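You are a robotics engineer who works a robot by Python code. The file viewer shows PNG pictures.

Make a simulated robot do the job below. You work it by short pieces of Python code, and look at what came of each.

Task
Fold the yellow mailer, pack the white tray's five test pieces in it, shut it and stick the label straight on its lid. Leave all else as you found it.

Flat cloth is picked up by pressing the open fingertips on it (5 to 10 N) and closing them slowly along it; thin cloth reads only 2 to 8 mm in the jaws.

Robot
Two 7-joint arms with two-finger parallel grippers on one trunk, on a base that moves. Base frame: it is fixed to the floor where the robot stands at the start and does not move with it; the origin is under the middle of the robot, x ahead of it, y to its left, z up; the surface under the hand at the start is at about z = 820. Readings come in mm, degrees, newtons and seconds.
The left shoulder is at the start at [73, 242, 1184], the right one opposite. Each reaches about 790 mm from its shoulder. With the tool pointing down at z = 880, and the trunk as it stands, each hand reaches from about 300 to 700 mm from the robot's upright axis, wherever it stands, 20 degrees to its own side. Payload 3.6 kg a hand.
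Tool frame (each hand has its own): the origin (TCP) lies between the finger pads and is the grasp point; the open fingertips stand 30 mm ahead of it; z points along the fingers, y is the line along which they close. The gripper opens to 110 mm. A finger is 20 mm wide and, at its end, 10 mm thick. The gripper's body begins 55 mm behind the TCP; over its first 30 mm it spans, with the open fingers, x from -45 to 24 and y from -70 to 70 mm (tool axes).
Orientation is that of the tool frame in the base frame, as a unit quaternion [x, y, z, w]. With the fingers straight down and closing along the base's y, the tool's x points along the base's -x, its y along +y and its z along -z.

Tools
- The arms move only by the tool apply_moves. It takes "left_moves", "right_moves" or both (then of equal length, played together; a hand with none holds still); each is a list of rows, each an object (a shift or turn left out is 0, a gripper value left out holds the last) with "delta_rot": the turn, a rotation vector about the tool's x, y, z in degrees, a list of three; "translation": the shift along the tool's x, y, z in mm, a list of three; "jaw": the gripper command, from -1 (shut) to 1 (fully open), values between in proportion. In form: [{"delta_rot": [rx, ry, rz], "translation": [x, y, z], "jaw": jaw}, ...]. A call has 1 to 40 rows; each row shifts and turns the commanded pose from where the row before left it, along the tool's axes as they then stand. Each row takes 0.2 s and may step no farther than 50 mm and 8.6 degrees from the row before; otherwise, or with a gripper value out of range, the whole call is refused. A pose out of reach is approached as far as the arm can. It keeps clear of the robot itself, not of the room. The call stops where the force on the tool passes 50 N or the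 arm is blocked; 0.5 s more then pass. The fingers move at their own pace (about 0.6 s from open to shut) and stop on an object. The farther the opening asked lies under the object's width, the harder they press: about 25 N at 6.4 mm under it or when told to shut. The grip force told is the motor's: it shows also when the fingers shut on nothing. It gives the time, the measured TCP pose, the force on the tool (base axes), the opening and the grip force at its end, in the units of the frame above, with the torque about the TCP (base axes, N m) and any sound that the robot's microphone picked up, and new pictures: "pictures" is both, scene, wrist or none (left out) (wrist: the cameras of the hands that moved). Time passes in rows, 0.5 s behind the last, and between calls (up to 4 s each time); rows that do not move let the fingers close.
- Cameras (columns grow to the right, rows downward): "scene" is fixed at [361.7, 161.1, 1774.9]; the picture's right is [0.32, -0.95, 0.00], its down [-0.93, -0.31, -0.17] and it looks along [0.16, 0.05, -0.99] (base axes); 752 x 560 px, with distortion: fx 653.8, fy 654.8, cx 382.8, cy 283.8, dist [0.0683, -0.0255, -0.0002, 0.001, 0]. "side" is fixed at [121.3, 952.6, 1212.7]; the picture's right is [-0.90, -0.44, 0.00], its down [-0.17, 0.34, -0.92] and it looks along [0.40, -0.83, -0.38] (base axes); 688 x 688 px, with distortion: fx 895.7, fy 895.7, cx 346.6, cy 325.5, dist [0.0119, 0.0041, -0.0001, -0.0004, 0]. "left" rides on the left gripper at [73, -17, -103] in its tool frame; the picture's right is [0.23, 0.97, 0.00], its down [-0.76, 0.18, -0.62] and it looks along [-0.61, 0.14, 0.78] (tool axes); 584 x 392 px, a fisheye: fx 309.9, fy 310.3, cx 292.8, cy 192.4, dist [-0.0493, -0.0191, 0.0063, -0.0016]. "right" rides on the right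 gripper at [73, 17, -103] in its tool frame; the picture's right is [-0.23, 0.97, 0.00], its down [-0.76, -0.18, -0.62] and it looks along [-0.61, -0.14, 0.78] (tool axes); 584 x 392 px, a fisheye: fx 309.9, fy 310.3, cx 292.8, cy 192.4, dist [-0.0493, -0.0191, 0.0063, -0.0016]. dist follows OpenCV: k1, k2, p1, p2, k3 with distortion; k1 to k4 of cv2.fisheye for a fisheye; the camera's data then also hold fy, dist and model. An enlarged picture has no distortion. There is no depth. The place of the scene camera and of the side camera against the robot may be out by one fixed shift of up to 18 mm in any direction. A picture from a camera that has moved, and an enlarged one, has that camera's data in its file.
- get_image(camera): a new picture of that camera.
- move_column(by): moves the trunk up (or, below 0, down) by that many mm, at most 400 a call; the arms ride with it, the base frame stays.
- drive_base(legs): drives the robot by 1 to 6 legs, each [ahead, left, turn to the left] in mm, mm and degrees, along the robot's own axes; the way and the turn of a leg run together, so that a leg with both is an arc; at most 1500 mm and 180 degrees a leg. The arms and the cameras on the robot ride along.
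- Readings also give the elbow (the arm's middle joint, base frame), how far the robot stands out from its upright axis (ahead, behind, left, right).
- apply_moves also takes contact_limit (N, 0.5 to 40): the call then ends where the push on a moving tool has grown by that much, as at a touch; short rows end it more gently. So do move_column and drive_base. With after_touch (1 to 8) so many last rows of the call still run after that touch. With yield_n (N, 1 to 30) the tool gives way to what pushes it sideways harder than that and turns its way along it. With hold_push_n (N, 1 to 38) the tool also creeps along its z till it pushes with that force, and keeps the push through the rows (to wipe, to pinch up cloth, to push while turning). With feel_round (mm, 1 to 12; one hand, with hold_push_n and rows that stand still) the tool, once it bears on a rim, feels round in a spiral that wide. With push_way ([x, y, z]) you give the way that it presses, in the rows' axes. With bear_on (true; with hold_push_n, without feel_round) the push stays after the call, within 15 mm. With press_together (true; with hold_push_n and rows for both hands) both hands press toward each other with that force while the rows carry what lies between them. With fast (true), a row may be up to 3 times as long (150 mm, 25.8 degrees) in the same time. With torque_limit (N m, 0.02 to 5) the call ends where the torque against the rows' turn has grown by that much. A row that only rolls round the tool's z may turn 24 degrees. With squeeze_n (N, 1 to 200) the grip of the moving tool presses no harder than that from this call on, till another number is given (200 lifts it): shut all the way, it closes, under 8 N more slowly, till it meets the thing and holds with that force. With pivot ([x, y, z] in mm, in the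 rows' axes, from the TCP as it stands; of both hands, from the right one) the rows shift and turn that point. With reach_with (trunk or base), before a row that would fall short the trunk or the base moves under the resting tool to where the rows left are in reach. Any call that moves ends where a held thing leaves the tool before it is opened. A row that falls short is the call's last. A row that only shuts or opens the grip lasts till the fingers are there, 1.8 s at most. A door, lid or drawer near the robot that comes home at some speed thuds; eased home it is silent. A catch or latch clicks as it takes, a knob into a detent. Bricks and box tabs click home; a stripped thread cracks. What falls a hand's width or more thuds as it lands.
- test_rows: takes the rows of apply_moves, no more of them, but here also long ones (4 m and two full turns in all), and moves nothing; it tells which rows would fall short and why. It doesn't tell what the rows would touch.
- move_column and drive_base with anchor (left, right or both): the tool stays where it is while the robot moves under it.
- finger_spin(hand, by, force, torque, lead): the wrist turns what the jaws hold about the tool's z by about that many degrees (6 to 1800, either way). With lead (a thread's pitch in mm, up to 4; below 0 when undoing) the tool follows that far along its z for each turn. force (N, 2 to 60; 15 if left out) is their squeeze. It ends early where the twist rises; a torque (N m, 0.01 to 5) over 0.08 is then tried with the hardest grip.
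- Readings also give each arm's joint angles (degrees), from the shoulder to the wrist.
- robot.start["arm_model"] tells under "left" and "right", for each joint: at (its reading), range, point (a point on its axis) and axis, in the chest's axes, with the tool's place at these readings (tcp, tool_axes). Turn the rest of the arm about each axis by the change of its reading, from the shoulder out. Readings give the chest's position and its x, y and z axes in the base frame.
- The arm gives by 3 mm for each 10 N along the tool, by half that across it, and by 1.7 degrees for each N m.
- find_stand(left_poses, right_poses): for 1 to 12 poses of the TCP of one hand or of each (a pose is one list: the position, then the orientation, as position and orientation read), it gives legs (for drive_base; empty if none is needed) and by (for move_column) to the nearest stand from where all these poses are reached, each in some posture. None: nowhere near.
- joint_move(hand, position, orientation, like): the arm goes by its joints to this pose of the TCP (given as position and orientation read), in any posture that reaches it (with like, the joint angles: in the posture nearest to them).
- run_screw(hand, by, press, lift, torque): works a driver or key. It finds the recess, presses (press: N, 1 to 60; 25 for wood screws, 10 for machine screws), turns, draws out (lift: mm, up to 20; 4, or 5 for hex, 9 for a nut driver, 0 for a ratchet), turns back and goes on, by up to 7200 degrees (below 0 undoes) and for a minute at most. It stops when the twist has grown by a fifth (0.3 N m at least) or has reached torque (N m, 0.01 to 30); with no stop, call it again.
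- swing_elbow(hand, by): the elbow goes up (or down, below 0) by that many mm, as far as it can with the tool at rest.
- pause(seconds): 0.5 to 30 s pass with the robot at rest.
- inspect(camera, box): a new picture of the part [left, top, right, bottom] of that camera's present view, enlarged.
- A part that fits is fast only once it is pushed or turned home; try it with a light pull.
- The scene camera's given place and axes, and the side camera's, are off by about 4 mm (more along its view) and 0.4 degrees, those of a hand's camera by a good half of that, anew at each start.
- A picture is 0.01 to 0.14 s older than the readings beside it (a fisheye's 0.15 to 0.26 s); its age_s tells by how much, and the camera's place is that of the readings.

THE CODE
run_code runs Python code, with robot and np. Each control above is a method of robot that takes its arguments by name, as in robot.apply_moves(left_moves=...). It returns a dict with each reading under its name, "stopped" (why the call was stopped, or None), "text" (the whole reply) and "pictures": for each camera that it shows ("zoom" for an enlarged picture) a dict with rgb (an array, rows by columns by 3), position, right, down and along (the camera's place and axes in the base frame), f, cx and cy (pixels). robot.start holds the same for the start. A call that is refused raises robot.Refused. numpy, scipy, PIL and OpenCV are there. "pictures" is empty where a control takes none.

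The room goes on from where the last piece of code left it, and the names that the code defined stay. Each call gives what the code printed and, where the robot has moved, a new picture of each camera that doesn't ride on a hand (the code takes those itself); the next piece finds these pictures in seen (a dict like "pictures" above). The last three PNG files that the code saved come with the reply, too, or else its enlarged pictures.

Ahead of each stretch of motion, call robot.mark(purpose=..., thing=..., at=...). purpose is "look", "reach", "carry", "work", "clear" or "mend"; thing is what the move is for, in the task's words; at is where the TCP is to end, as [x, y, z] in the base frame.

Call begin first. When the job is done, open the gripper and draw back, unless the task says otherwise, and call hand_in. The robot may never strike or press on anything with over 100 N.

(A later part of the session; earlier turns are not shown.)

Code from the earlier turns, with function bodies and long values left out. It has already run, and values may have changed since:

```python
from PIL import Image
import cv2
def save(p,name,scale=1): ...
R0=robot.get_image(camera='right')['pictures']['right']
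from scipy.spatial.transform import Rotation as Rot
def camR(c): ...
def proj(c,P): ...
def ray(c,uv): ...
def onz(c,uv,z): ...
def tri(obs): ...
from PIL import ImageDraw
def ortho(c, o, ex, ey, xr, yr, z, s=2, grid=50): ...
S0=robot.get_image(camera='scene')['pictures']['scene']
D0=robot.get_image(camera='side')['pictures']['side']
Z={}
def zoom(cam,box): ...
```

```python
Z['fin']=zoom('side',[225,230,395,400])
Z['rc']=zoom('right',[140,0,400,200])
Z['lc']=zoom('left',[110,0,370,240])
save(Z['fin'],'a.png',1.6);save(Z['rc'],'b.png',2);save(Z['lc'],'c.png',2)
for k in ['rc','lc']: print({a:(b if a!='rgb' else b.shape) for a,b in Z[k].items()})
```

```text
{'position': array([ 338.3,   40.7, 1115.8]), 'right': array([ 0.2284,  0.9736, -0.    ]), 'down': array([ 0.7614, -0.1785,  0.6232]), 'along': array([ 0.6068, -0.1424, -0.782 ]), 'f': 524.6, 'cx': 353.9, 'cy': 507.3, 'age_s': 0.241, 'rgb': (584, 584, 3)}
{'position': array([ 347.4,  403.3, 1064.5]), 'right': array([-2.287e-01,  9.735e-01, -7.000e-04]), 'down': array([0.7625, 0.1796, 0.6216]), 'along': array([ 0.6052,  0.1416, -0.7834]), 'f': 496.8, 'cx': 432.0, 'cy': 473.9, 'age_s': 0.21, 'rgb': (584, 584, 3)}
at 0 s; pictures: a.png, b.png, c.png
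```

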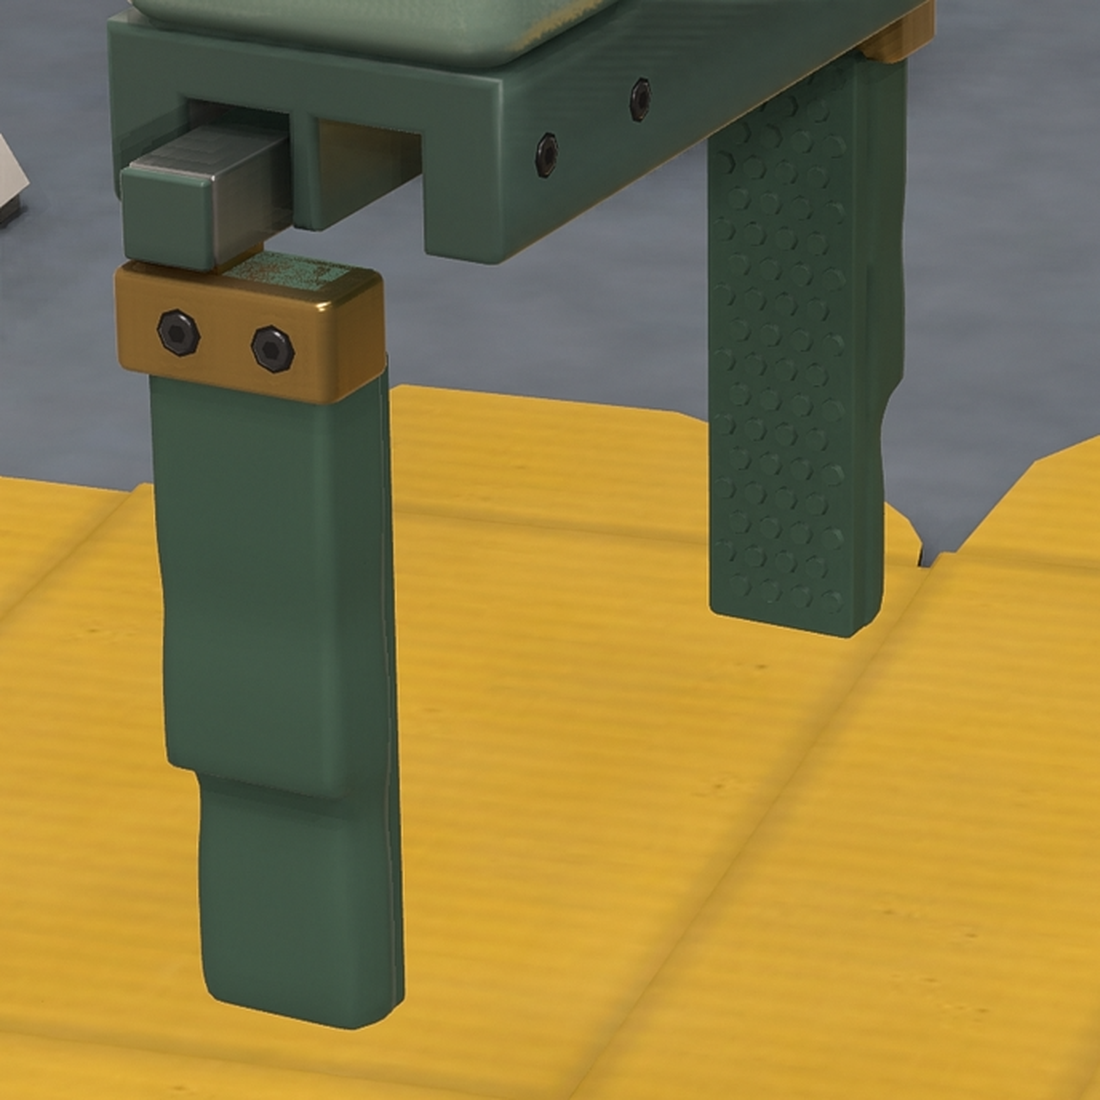

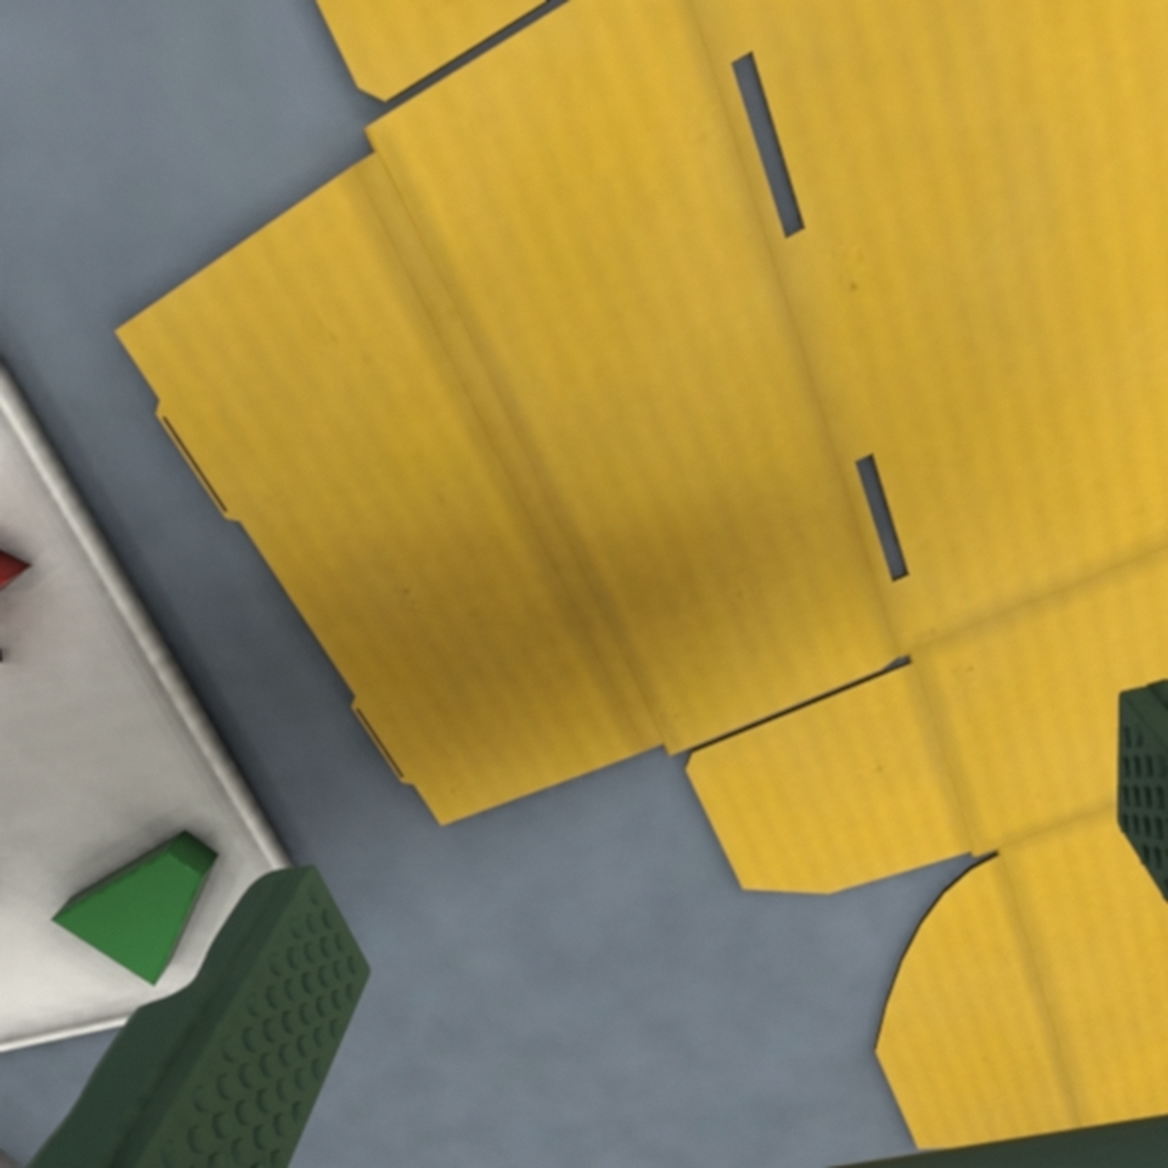

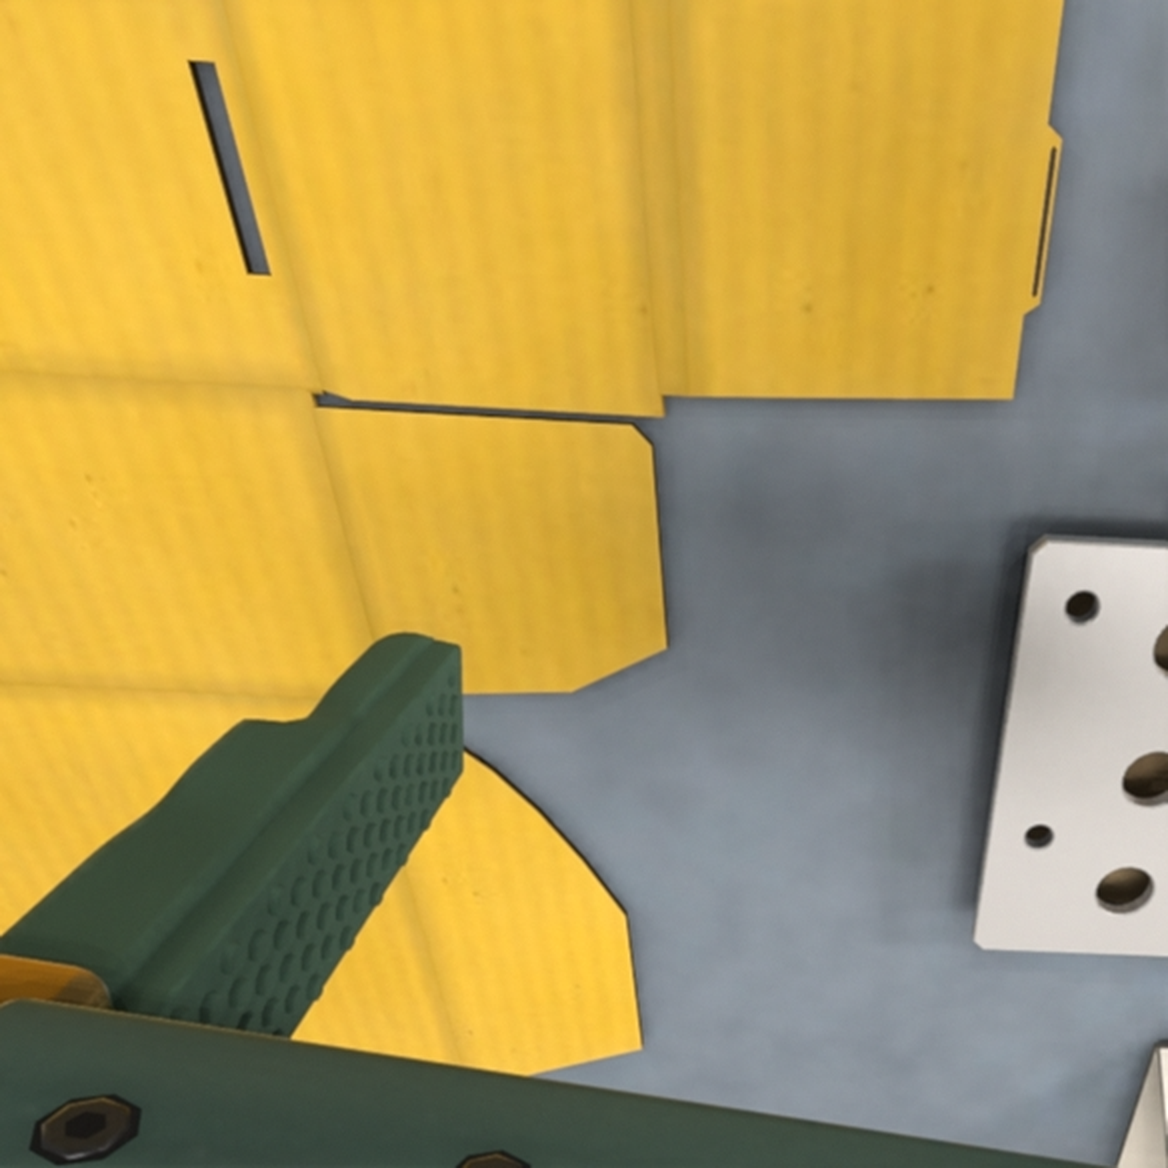

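```python
Z['dr']=zoom('side',[370,225,650,370])
Z['dt']=zoom('side',[110,270,390,470])
Z['rc2']=zoom('right',[380,0,584,220])
save(Z['dr'],'a.png',2);save(Z['dt'],'b.png',2);save(Z['rc2'],'c.png',2)
```

```text
at 0 s; pictures: a.png, b.png, c.png
```

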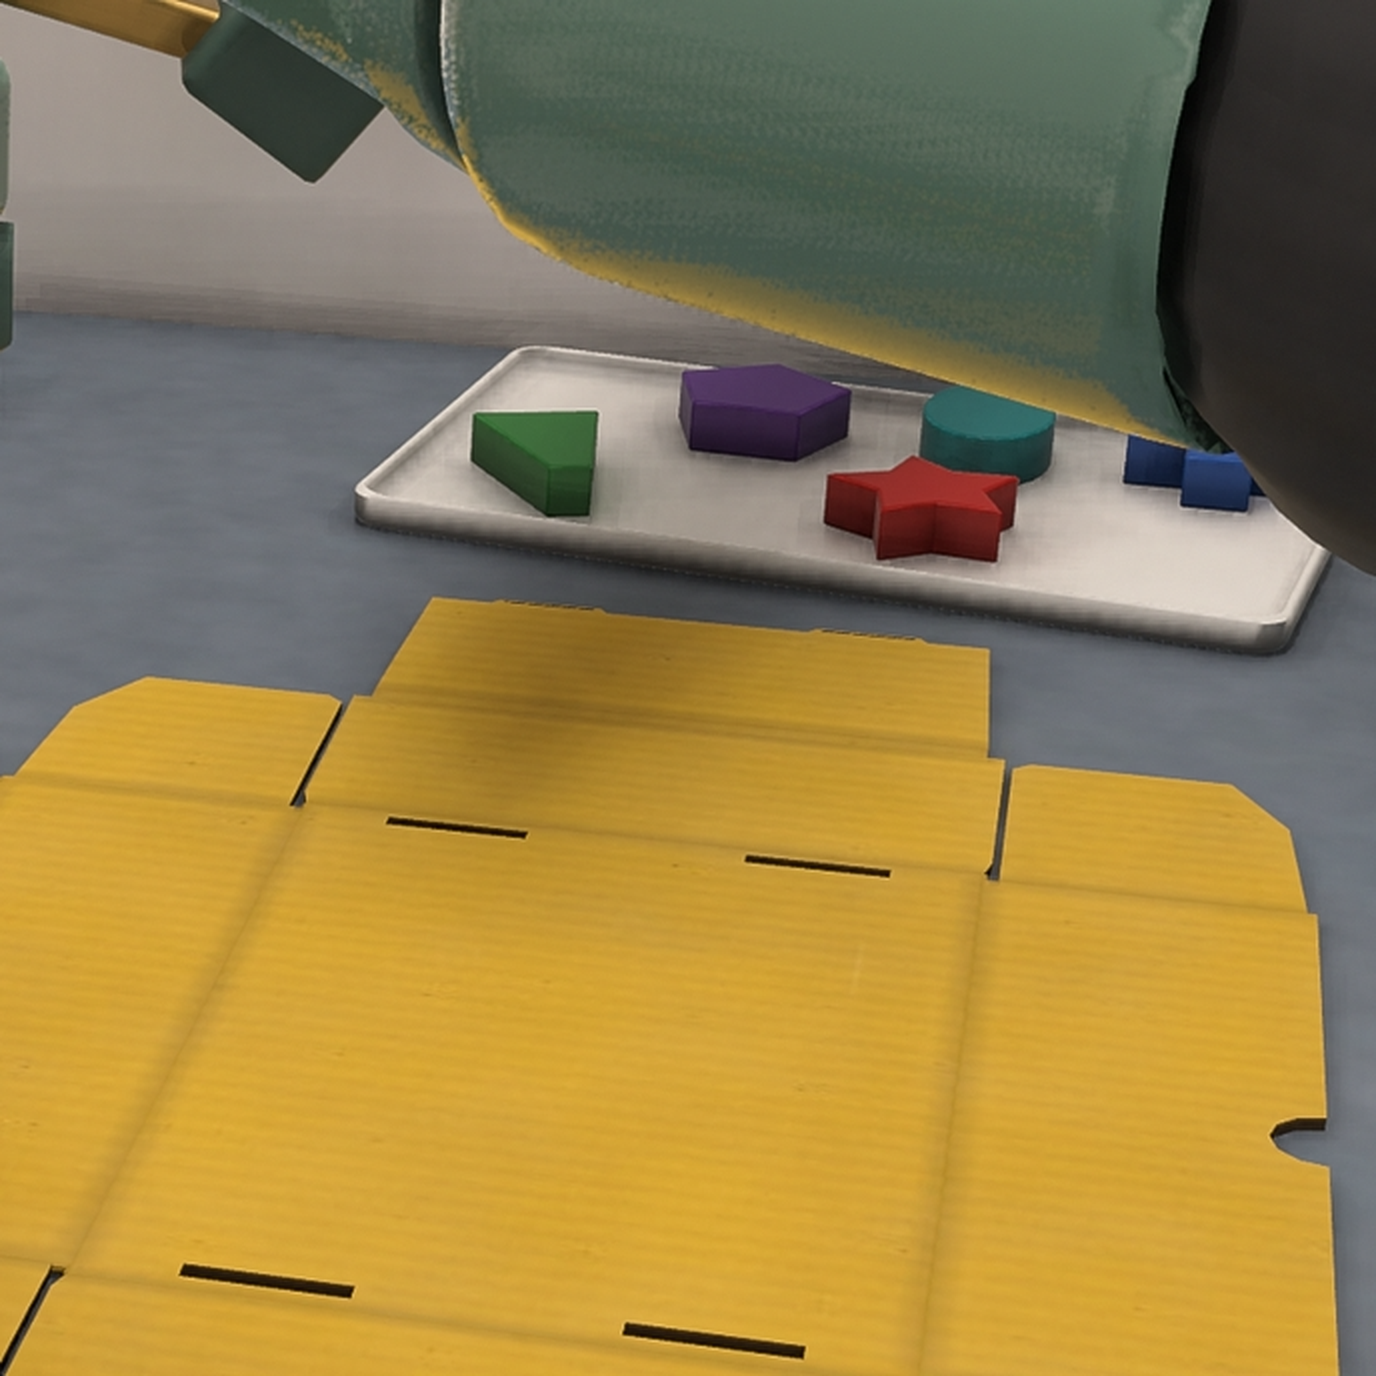

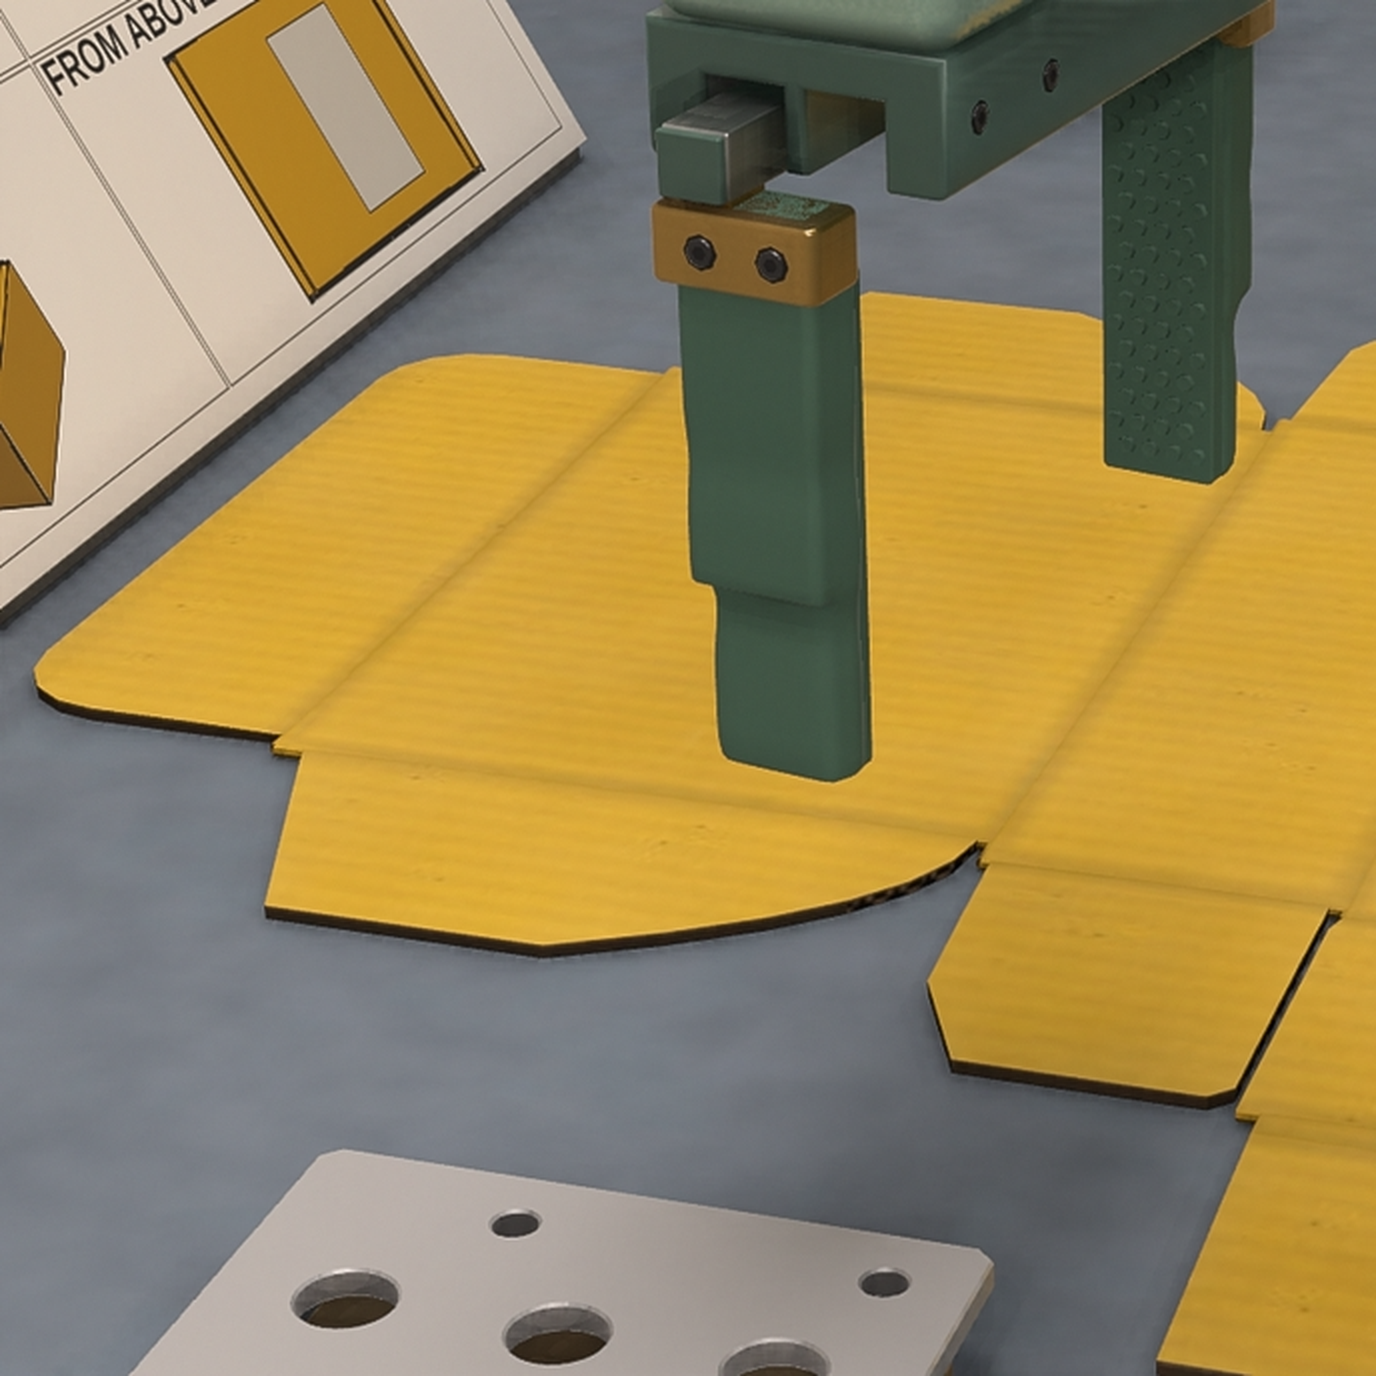

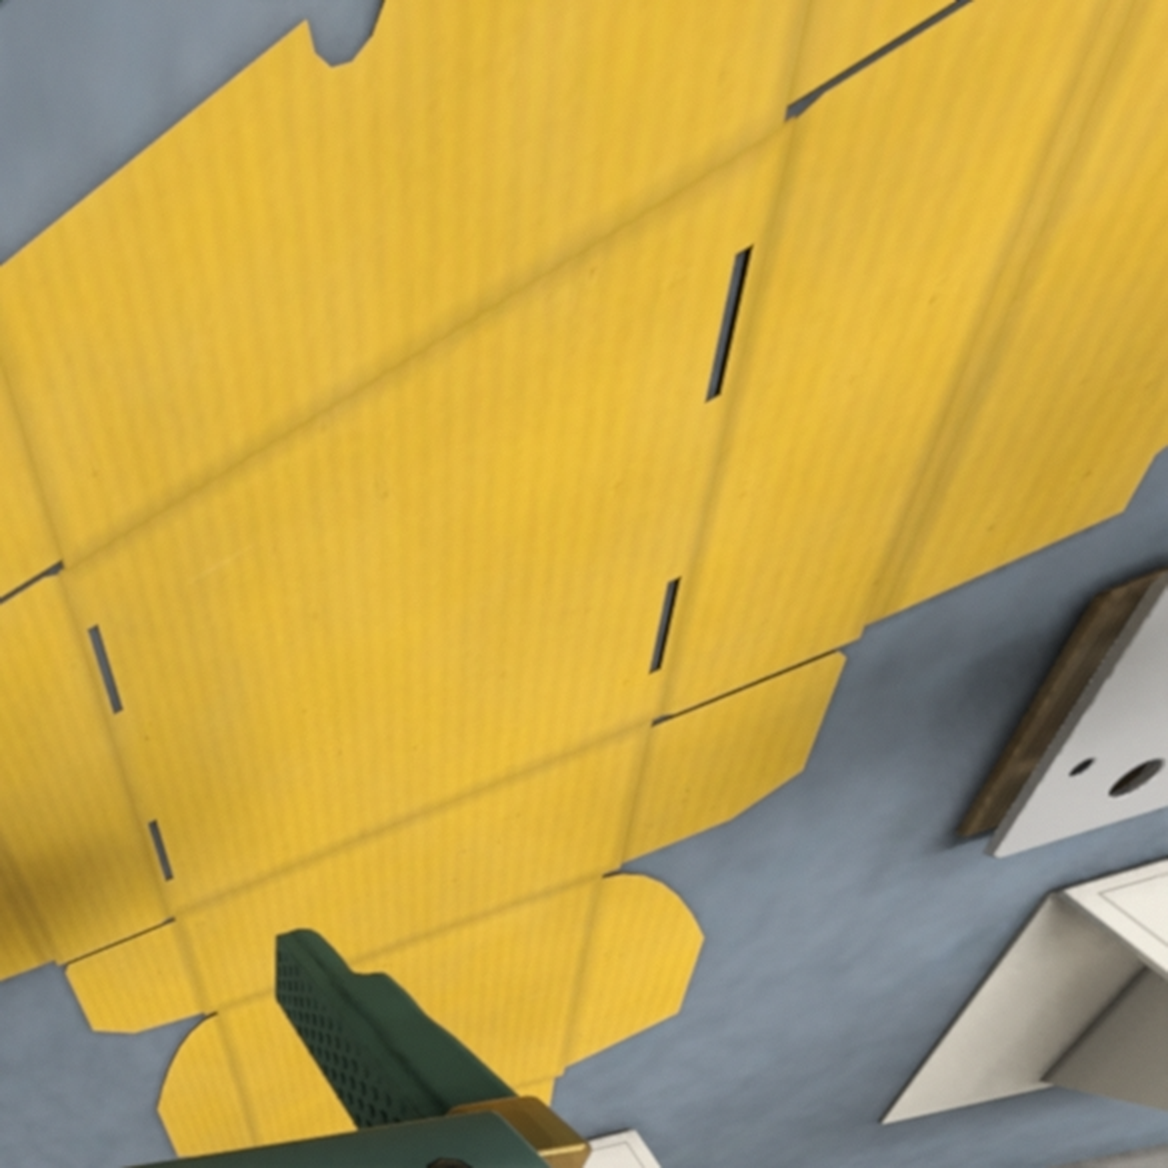

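```python
OBS={
('sl','scene',1.6):dict(LSbb=(686.5,308),LSbf=(674,391),LSfb=(652,522),LSff=(638.5,607.5),LIb=(297,212.5),LIf=(226,586),LOb=(494,222.5),LOf=(422,636),LBE1=(525,91),LBE2=(595,68),LFE1=(403,779),LFE2=(464,825),FWl=(587,858)),
('sr','scene',1.6):dict(RSfb=(403,499),RSff=(392.5,585),RIf=(801,687),RBE1=(650,118),RBE2=(590,76),RFE1=(573,822),RFE2=(501,847),FWr=(372,842),nR=(87,799),nL=(27,790)),
('st','scene',1.6):dict(LD1=(105,289),LD2=(77.5,448),RD1=(1114,431),RD2=(1095,595),LidL=(301,232),LidR=(940,322),RBE1=(1124,854),RBE2=(1052,804),LBE2=(62,661)),
('dl','side',1.6):dict(LSbb=(352,301.5),LSbf=(513,322),LSfb=(765.5,357),LSff=(934,379),LIb=(71,718),LIf=(943,859),LOb=(145,487),LOf=(1021,617)),
('df','side',1.6):dict(RSfb=(119.5,168),RSff=(273,185),LSff=(182,694),RFE1=(637,90),RFE2=(699,138),FWr=(728,228),FWl=(753,786),LFE2=(725,930),LFE1=(638,1005),nR=(738,446),nL=(741,497),ROf=(395,63)),
('dr','side',2):dict(RSbb=(387.5,820),RSbf=(526,835),RSfb=(745.5,858),RSff=(889,874),LSbb=(181,1270),LSbf=(353,1292),LSfb=(624,1329),LSff=(804,1352),RIb=(433,597),RIf=(990,649),ROb=(355,696),ROf=(1004,760),RBE1=(149,677),RBE2=(74,707),RFE1=(1231,784),RFE2=(1290,829),FWr=(1317,914)),
('dt','side',2):dict(LD1=(265,906),LD2=(543,946),LBE2=(928,979),LBE1=(951,1060),LidL=(273,745),RD2=(1080,312),LOb=(1237,1112),LIb=(1157,1359)),
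('rc','right',2):dict(RSff=(742,57),RSfb=(795,233),RSbf=(864,458),RSbb=(900,578),RIf=(115,331),RIb=(442,825),ROf=(365,128),ROb=(669,756),RBE1=(741,889),RBE2=(831,894),RD2=(875,1051),gR1=(314,867),gR2=(371,970)),
('lc','left',2):dict(LSbf=(202,62),LSbb=(259,274),LOb=(664,417),LIb=(1014,399),LBE1=(667,648),LBE2=(574,691),LD2=(626,914),LD1=(642,1049),gL1=(460,645),gL2=(463,765)),
('rc2','right',2):dict(LSff=(745,249),LSfb=(713,399),LSbf=(674,579),LSbb=(655,671),RSff=(93,628),RSfb=(118,711),RSbf=(153,822),RSbb=(169,879),LIb=(1124,512),LBE1=(803,771),LBE2=(731,821),LD2=(704,937),LD1=(678,1014),nR=(307,19),gR3=(277,936),gR4=(277,998)),
('fin','side',1.6):dict(gL2=(710,612),gL1=(851,638)),
}
st=robot.start
def tool2base(pos,q,p): return np.array(pos)+Rot.from_quat(q).apply(p)
KN={'gL1':tool2base(st['left_position'],st['left_orientation'],[9.7,-55,29.7]),'gL2':tool2base(st['left_position'],st['left_orientation'],[-9.7,-55,29.7]),
'gR1':tool2base(st['right_position'],st['right_orientation'],[9.7,-55,29.7]),'gR2':tool2base(st['right_position'],st['right_orientation'],[-9.7,-55,29.7]),
'gR3':tool2base(st['right_position'],st['right_orientation'],[9.7,55,29.7]),'gR4':tool2base(st['right_position'],st['right_orientation'],[-9.7,55,29.7])}
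from scipy.optimize import least_squares
def us(uv,s): return (np.array(uv,float)+0.5)/s-0.5
def adj(c,p):
    # p: rotvec(deg, camera axes), shift (camera axes)
    R=camR(c); c2=dict(c)
    R2=Rot.from_rotvec(np.radians(p[:3])).as_matrix()@R
    c2['right'],c2['down'],c2['along']=R2
    c2['position']=np.array(c['position'])+R.T@p[3:6]
    return c2
cams=['scene','side','left','right']
names=sorted({n for o in OBS.values() for n in o})
cnt={n:len({k[1] for k,o in OBS.items() if n in o}) for n in names}
names=[n for n in names if cnt[n]>1 or n in KN]
P0=[]
for n in names:
    if n in KN: P0.append(KN[n]); continue
    k=[k for k in OBS if n in OBS[k]][0]; P0.append(onz(Z[k[0]],us(OBS[k][n],k[2]),823)[0])
slots=[n for n in names if n[1]=='S']
def res(x):
    cp=x[:24].reshape(4,6); sh=x[24:27]; P=x[27:].reshape(-1,3); r=[]
    for k,o in OBS.items():
        c=adj(Z[k[0]],cp[cams.index(k[1])])
        for n,uv in o.items():
            if n in names:
                r+=list((proj(c,P[names.index(n)])[0]-us(uv,k[2]))/(1.5 if n in KN else 0.7))
    for i,cn in enumerate(cams):
        if i<2:
            R=camR(Z['sl' if i==0 else 'dl'])
            r+=list(cp[i,:3]/0.3)+list((cp[i,3:]-R@sh)/np.array([3,3,6]))
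        else: r+=list(cp[i,:3]/0.25)+list(cp[i,3:]/np.array([2,2,3]))
    r+=list(sh/10)
    for n in KN: r+=list((P[names.index(n)]-KN[n])/0.7)
    zs=np.array([P[names.index(n),2] for n in slots]); r+=list((zs-zs.mean())/0.1)
    return np.array(r)
sol=least_squares(res,np.r_[np.zeros(27),np.array(P0).ravel()])
print(sol.cost, len(sol.fun))
CP=dict(zip(cams,sol.x[:24].reshape(4,6))); print({k:v.round(2) for k,v in CP.items()}, sol.x[24:27])
PT=dict(zip(names,sol.x[27:].reshape(-1,3)))
O=np.mean([PT[n] for n in slots],0)
ey=np.mean([PT[n] for n in slots if n[0]=='L'],0)-np.mean([PT[n] for n in slots if n[0]=='R'],0); ey[2]=0; ey/=np.linalg.norm(ey)
ex=np.array([ey[1],-ey[0],0]); print(O,np.degrees(np.arctan2(ex[1],ex[0])))
for n in names:
    d=PT[n]-O; print(n,np.round([d@ex,d@ey,d[2]],1), (PT[n]-KN[n]).round(1) if n in KN else '')
```

```text
23.68213576651129 285
{'scene': array([-1.200e-01, -1.000e-02, -9.000e-02, -7.920e+00, -7.280e+00,
        1.271e+01]), 'side': array([ 0.15,  0.14,  0.12, -9.88,  4.81, -3.21]), 'left': array([ 0.03, -0.04, -0.09,  2.62, -0.73,  2.57]), 'right': array([-0.04, -0.1 ,  0.08,  0.38,  0.7 ,  1.3 ])} [ 5.82641695  9.10034623 -4.4759728 ]
[357.39000007 172.30523111 822.05566762] 10.29487563008633
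FWl [-147.6  116.    -0.5] 
FWr [-147.7 -116.    -0.6] 
LBE1 [129.9 187.8  -0. ] 
LBE2 [142.6 162.5   0.2] 
LD1 [269.1 169.2   0. ] 
LD2 [ 2.138e+02  1.693e+02 -2.000e-01] 
LFE1 [-129.6  187.8   -0. ] 
LFE2 [-1.424e+02  1.627e+02 -1.000e-01] 
LIb [7.090e+01 2.658e+02 2.000e-01] 
LIf [-7.080e+01  2.658e+02  2.000e-01] 
LOb [ 78.  190.7  -0.3] 
LOf [-78.  190.3  -0.9] 
LSbb [ 56.5 112.    0. ] 
LSbf [ 24.6 111.8   0. ] 
LSfb [-24.6 112.1  -0. ] 
LSff [-56.5 111.9   0. ] 
LidL [ 2.979e+02  1.076e+02 -1.000e-01] 
RBE1 [ 129.5 -187.7   -0. ] 
RBE2 [ 1.425e+02 -1.626e+02  1.000e-01] 
RD2 [ 213.2 -169.     0.4] 
RFE1 [-129.8 -187.5    0. ] 
RFE2 [-1.425e+02 -1.626e+02  1.000e-01] 
RIb [  70.6 -264.7    0.4] 
RIf [-7.080e+01 -2.651e+02  2.000e-01] 
ROb [  78.  -190.4   -0.6] 
ROf [ -77.9 -190.    -0.4] 
RSbb [  56.3 -112.1   -0. ] 
RSbf [  24.8 -111.9    0. ] 
RSfb [ -24.7 -112.     0. ] 
RSff [ -56.4 -111.9   -0. ] 
gL1 [ 86.  180.2 110. ] [ 0.1 -0.2 -0.1]
gL2 [104.9 176.8 109.8] [-0.1 -0.1 -0.3]
gR1 [   6.8 -207.6  163.6] [ 0.2 -0.4  0.3]
gR2 [  25.5 -210.9  163.3] [-0.2 -0.3  0.1]
gR3 [ 26.7 -98.6 163.4] [0.  0.3 0.1]
gR4 [  45.5 -102.   163.3] [-0.2  0.4  0. ]
nL [-147.6   11.    -0. ] 
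nR [-147.6  -11.    -0.2]
at 0 s; pictures: none, as the robot has not moved
```

```python
def cal(c,name): return adj(c,CP[name])
def ortho_multi(cs,o,ex,ey,xr,yr,z,s=2,grid=50):
    xs=np.arange(xr[1],xr[0],-1/s); ys=np.arange(yr[1],yr[0],-1/s)
    X,Y=np.meshgrid(xs,ys,indexing='ij')
    P=np.array([o[0],o[1],z])+X[...,None]*np.array([ex[0],ex[1],0])+Y[...,None]*np.array([ey[0],ey[1],0])
    out=np.zeros(X.shape+(3,),np.uint8)
    for c in cs:
        uv=proj(c,P.reshape(-1,3)).reshape(X.shape+(2,)).astype(np.float32)
        im=cv2.remap(c['rgb'],uv[...,0],uv[...,1],cv2.INTER_CUBIC)
        m=(uv[...,0]>2)&(uv[...,1]>2)&(uv[...,0]<c['rgb'].shape[1]-3)&(uv[...,1]<c['rgb'].shape[0]-3)
        out[m]=im[m]
    im=Image.fromarray(out); d=ImageDraw.Draw(im,'RGBA')
    if grid:
        for x in np.arange(np.ceil(xr[0]/grid)*grid,xr[1],grid):
            v=(xr[1]-x)*s; d.line([(0,v),(im.width,v)],fill=(255,0,0,50)); d.text((2,v),str(int(x)),fill=(255,0,0,255))
        for y in np.arange(np.ceil(yr[0]/grid)*grid,yr[1],grid):
            u=(yr[1]-y)*s; d.line([(u,0),(u,im.height)],fill=(255,0,0,50)); d.text((u+2,2),str(int(y)),fill=(255,0,0,255))
    return im
cs=[cal(S0,'scene')]+[cal(Z[k],'scene') for k in ['sr','sl','st','lab']]
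ortho_multi(cs,O,ex,ey,(-230,620),(-560,500),822,s=1.4).save('a.png')
ortho_multi(cs,O,ex,ey,(-160,100),(-10,290),822,s=5,grid=10).save('b.png')
ortho_multi(cs,O,ex,ey,(60,380),(-10,290),822,s=4.5,grid=10).save('c.png')
```

```text
at 0 s; pictures: a.png, b.png, c.png
```

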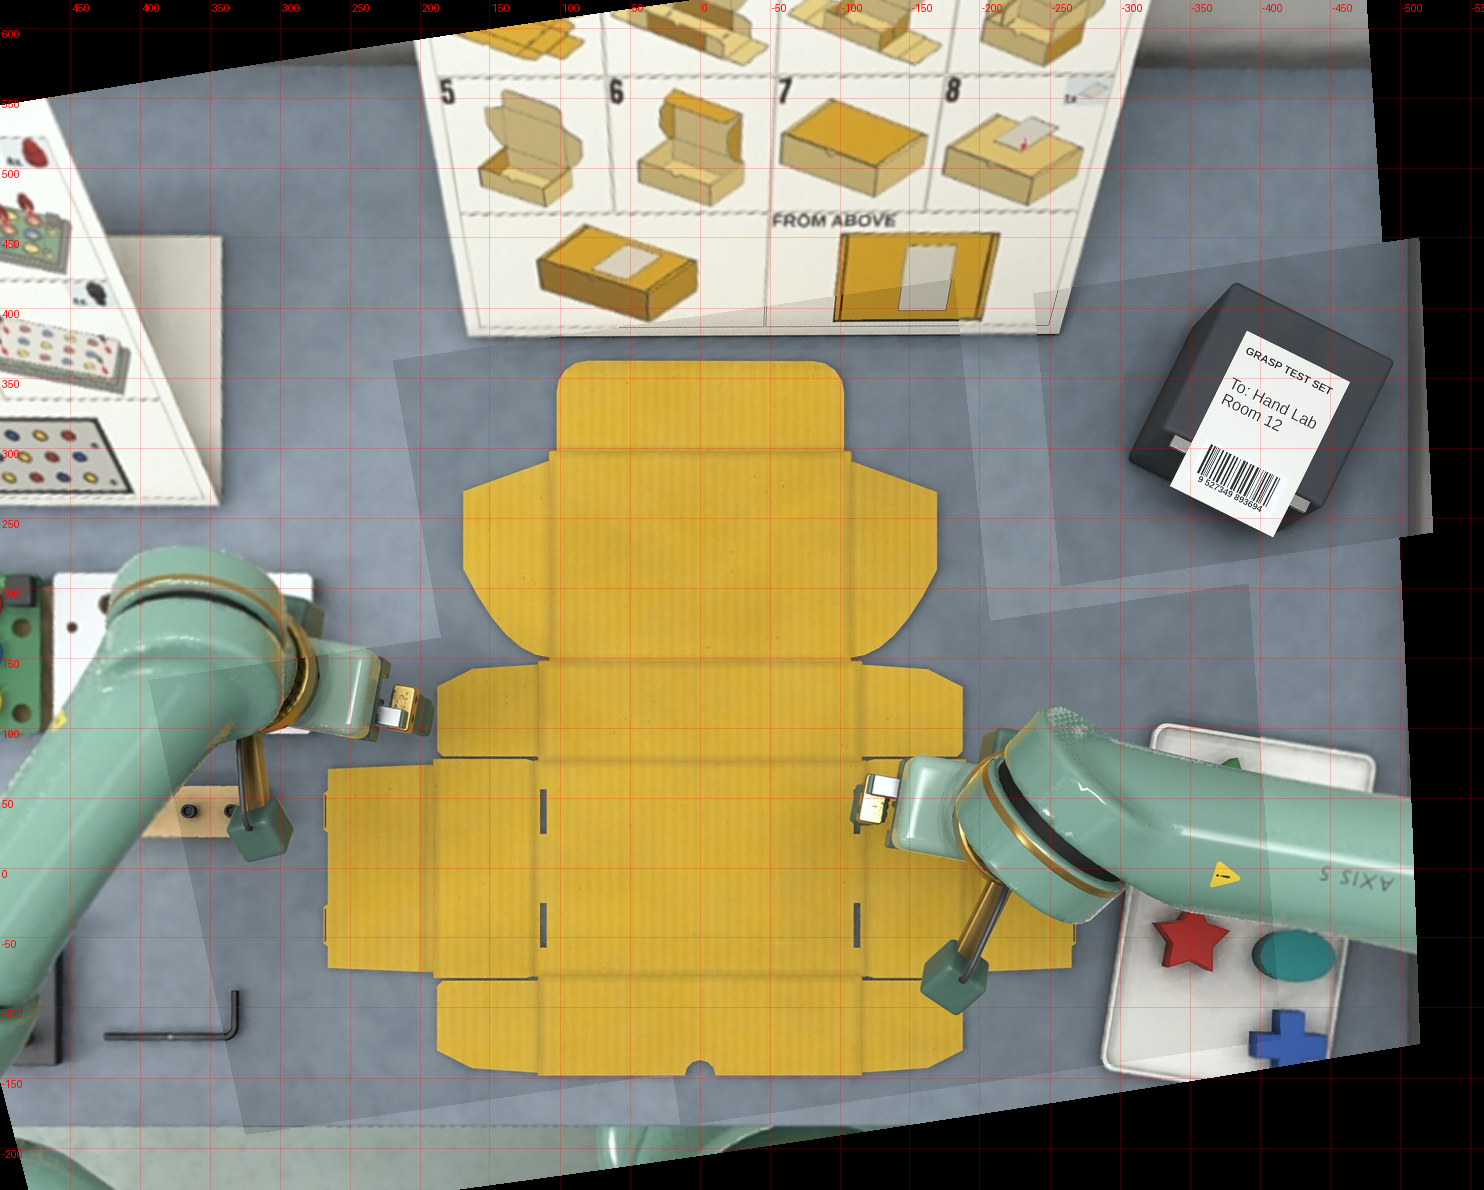

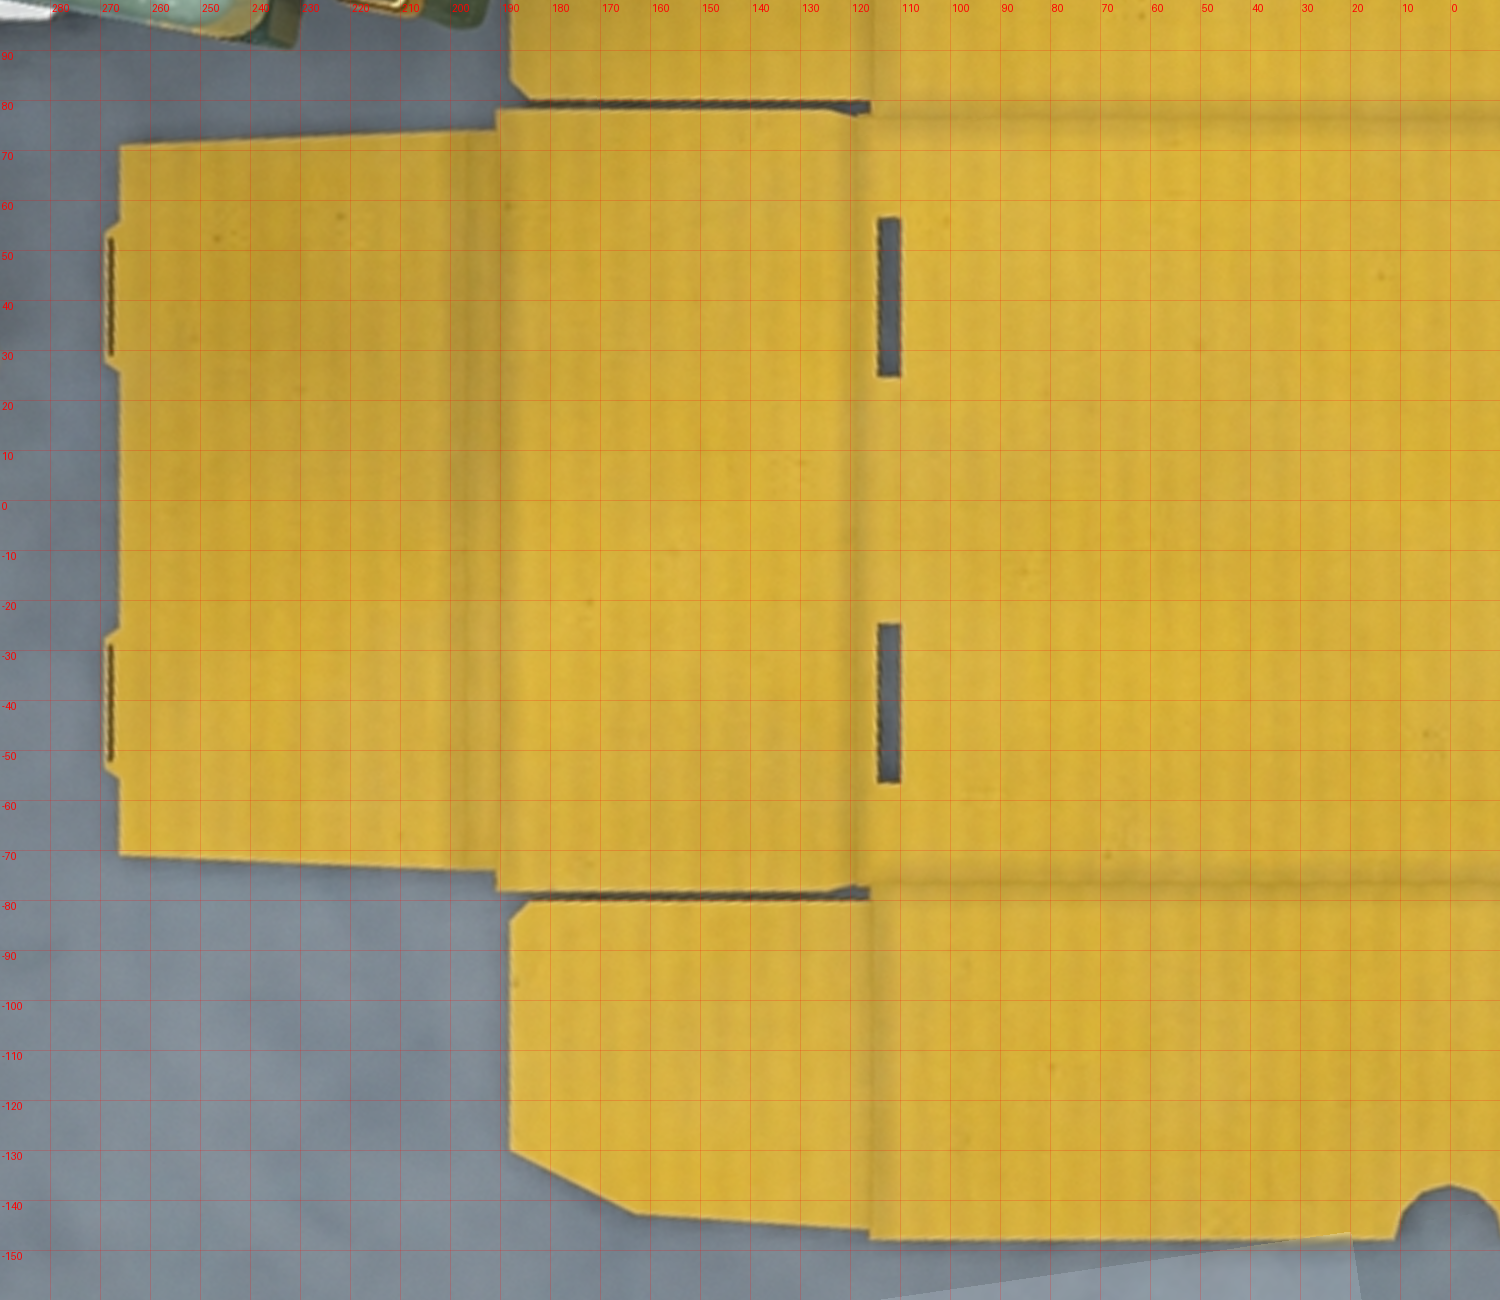

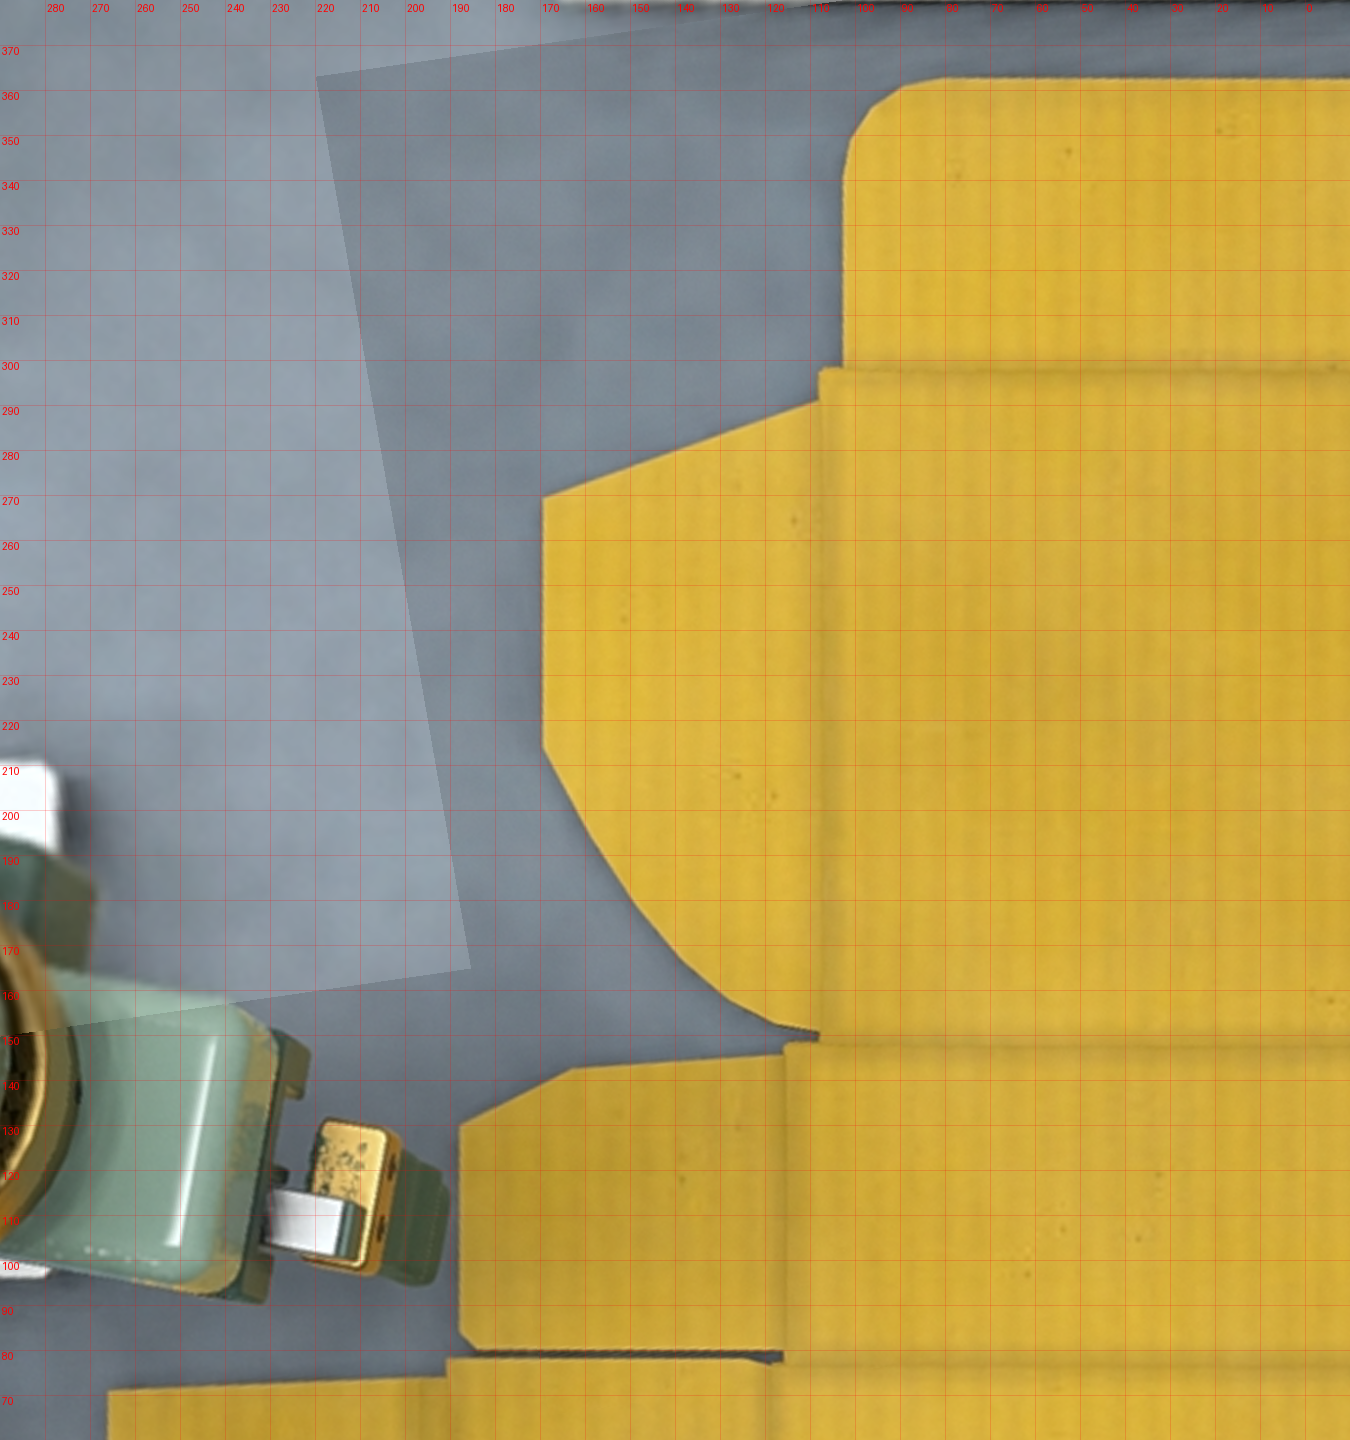

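```python
Z['hand']=zoom('side',[200,0,480,400])
Z['handtop']=zoom('scene',[420,320,620,510])
def boxedges(lo,hi):
    c=np.array([[x,y,z] for x in (lo[0],hi[0]) for y in (lo[1],hi[1]) for z in (lo[2],hi[2])],float)
    return [(c[i],c[j]) for i in range(8) for j in range(i+1,8) if bin(i^j).count('1')==1]
def overlay(c,segs,scale=1.6,col=(255,0,0)):
    im=Image.fromarray(c['rgb']); im=im.resize((int(im.width*scale),int(im.height*scale)),Image.LANCZOS); d=ImageDraw.Draw(im)
    for a,b in segs:
        pts=np.linspace(a,b,8)
        if np.min((pts-c['position'])@np.array(c['along']))<5: continue
        uv=(proj(c,pts)+0.5)*scale-0.5
        d.line([tuple(p) for p in uv],fill=col)
    return im
def handsegs(pos,q,side):
    segs=[]
    cy=-17 if side=='left' else 17
    for lo,hi in [((-10,55,-45),(10,65,30)),((-10,-65,-45),(10,-55,30)),((-24,-55,-110),(24,55,-55)),((-45,-25,-110),(-24,25,-55)),((-45,-45,-230),(45,45,-110)),((58,cy-18,-130),(98,cy+18,-90))]:
        segs+=[(tool2base(pos,q,a),tool2base(pos,q,b)) for a,b in boxedges(lo,hi)]
    return segs
overlay(cal(Z['hand'],'side'),handsegs(st['left_position'],st['left_orientation'],'left'),2).save('a.png')
overlay(cal(Z['handtop'],'scene'),handsegs(st['right_position'],st['right_orientation'],'right'),1.6).save('b.png')
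Z['card']=zoom('scene',[305,0,560,90])
save(Z['card'],'c.png',1.6)
```

```text
at 0 s; pictures: a.png, b.png, c.png
```

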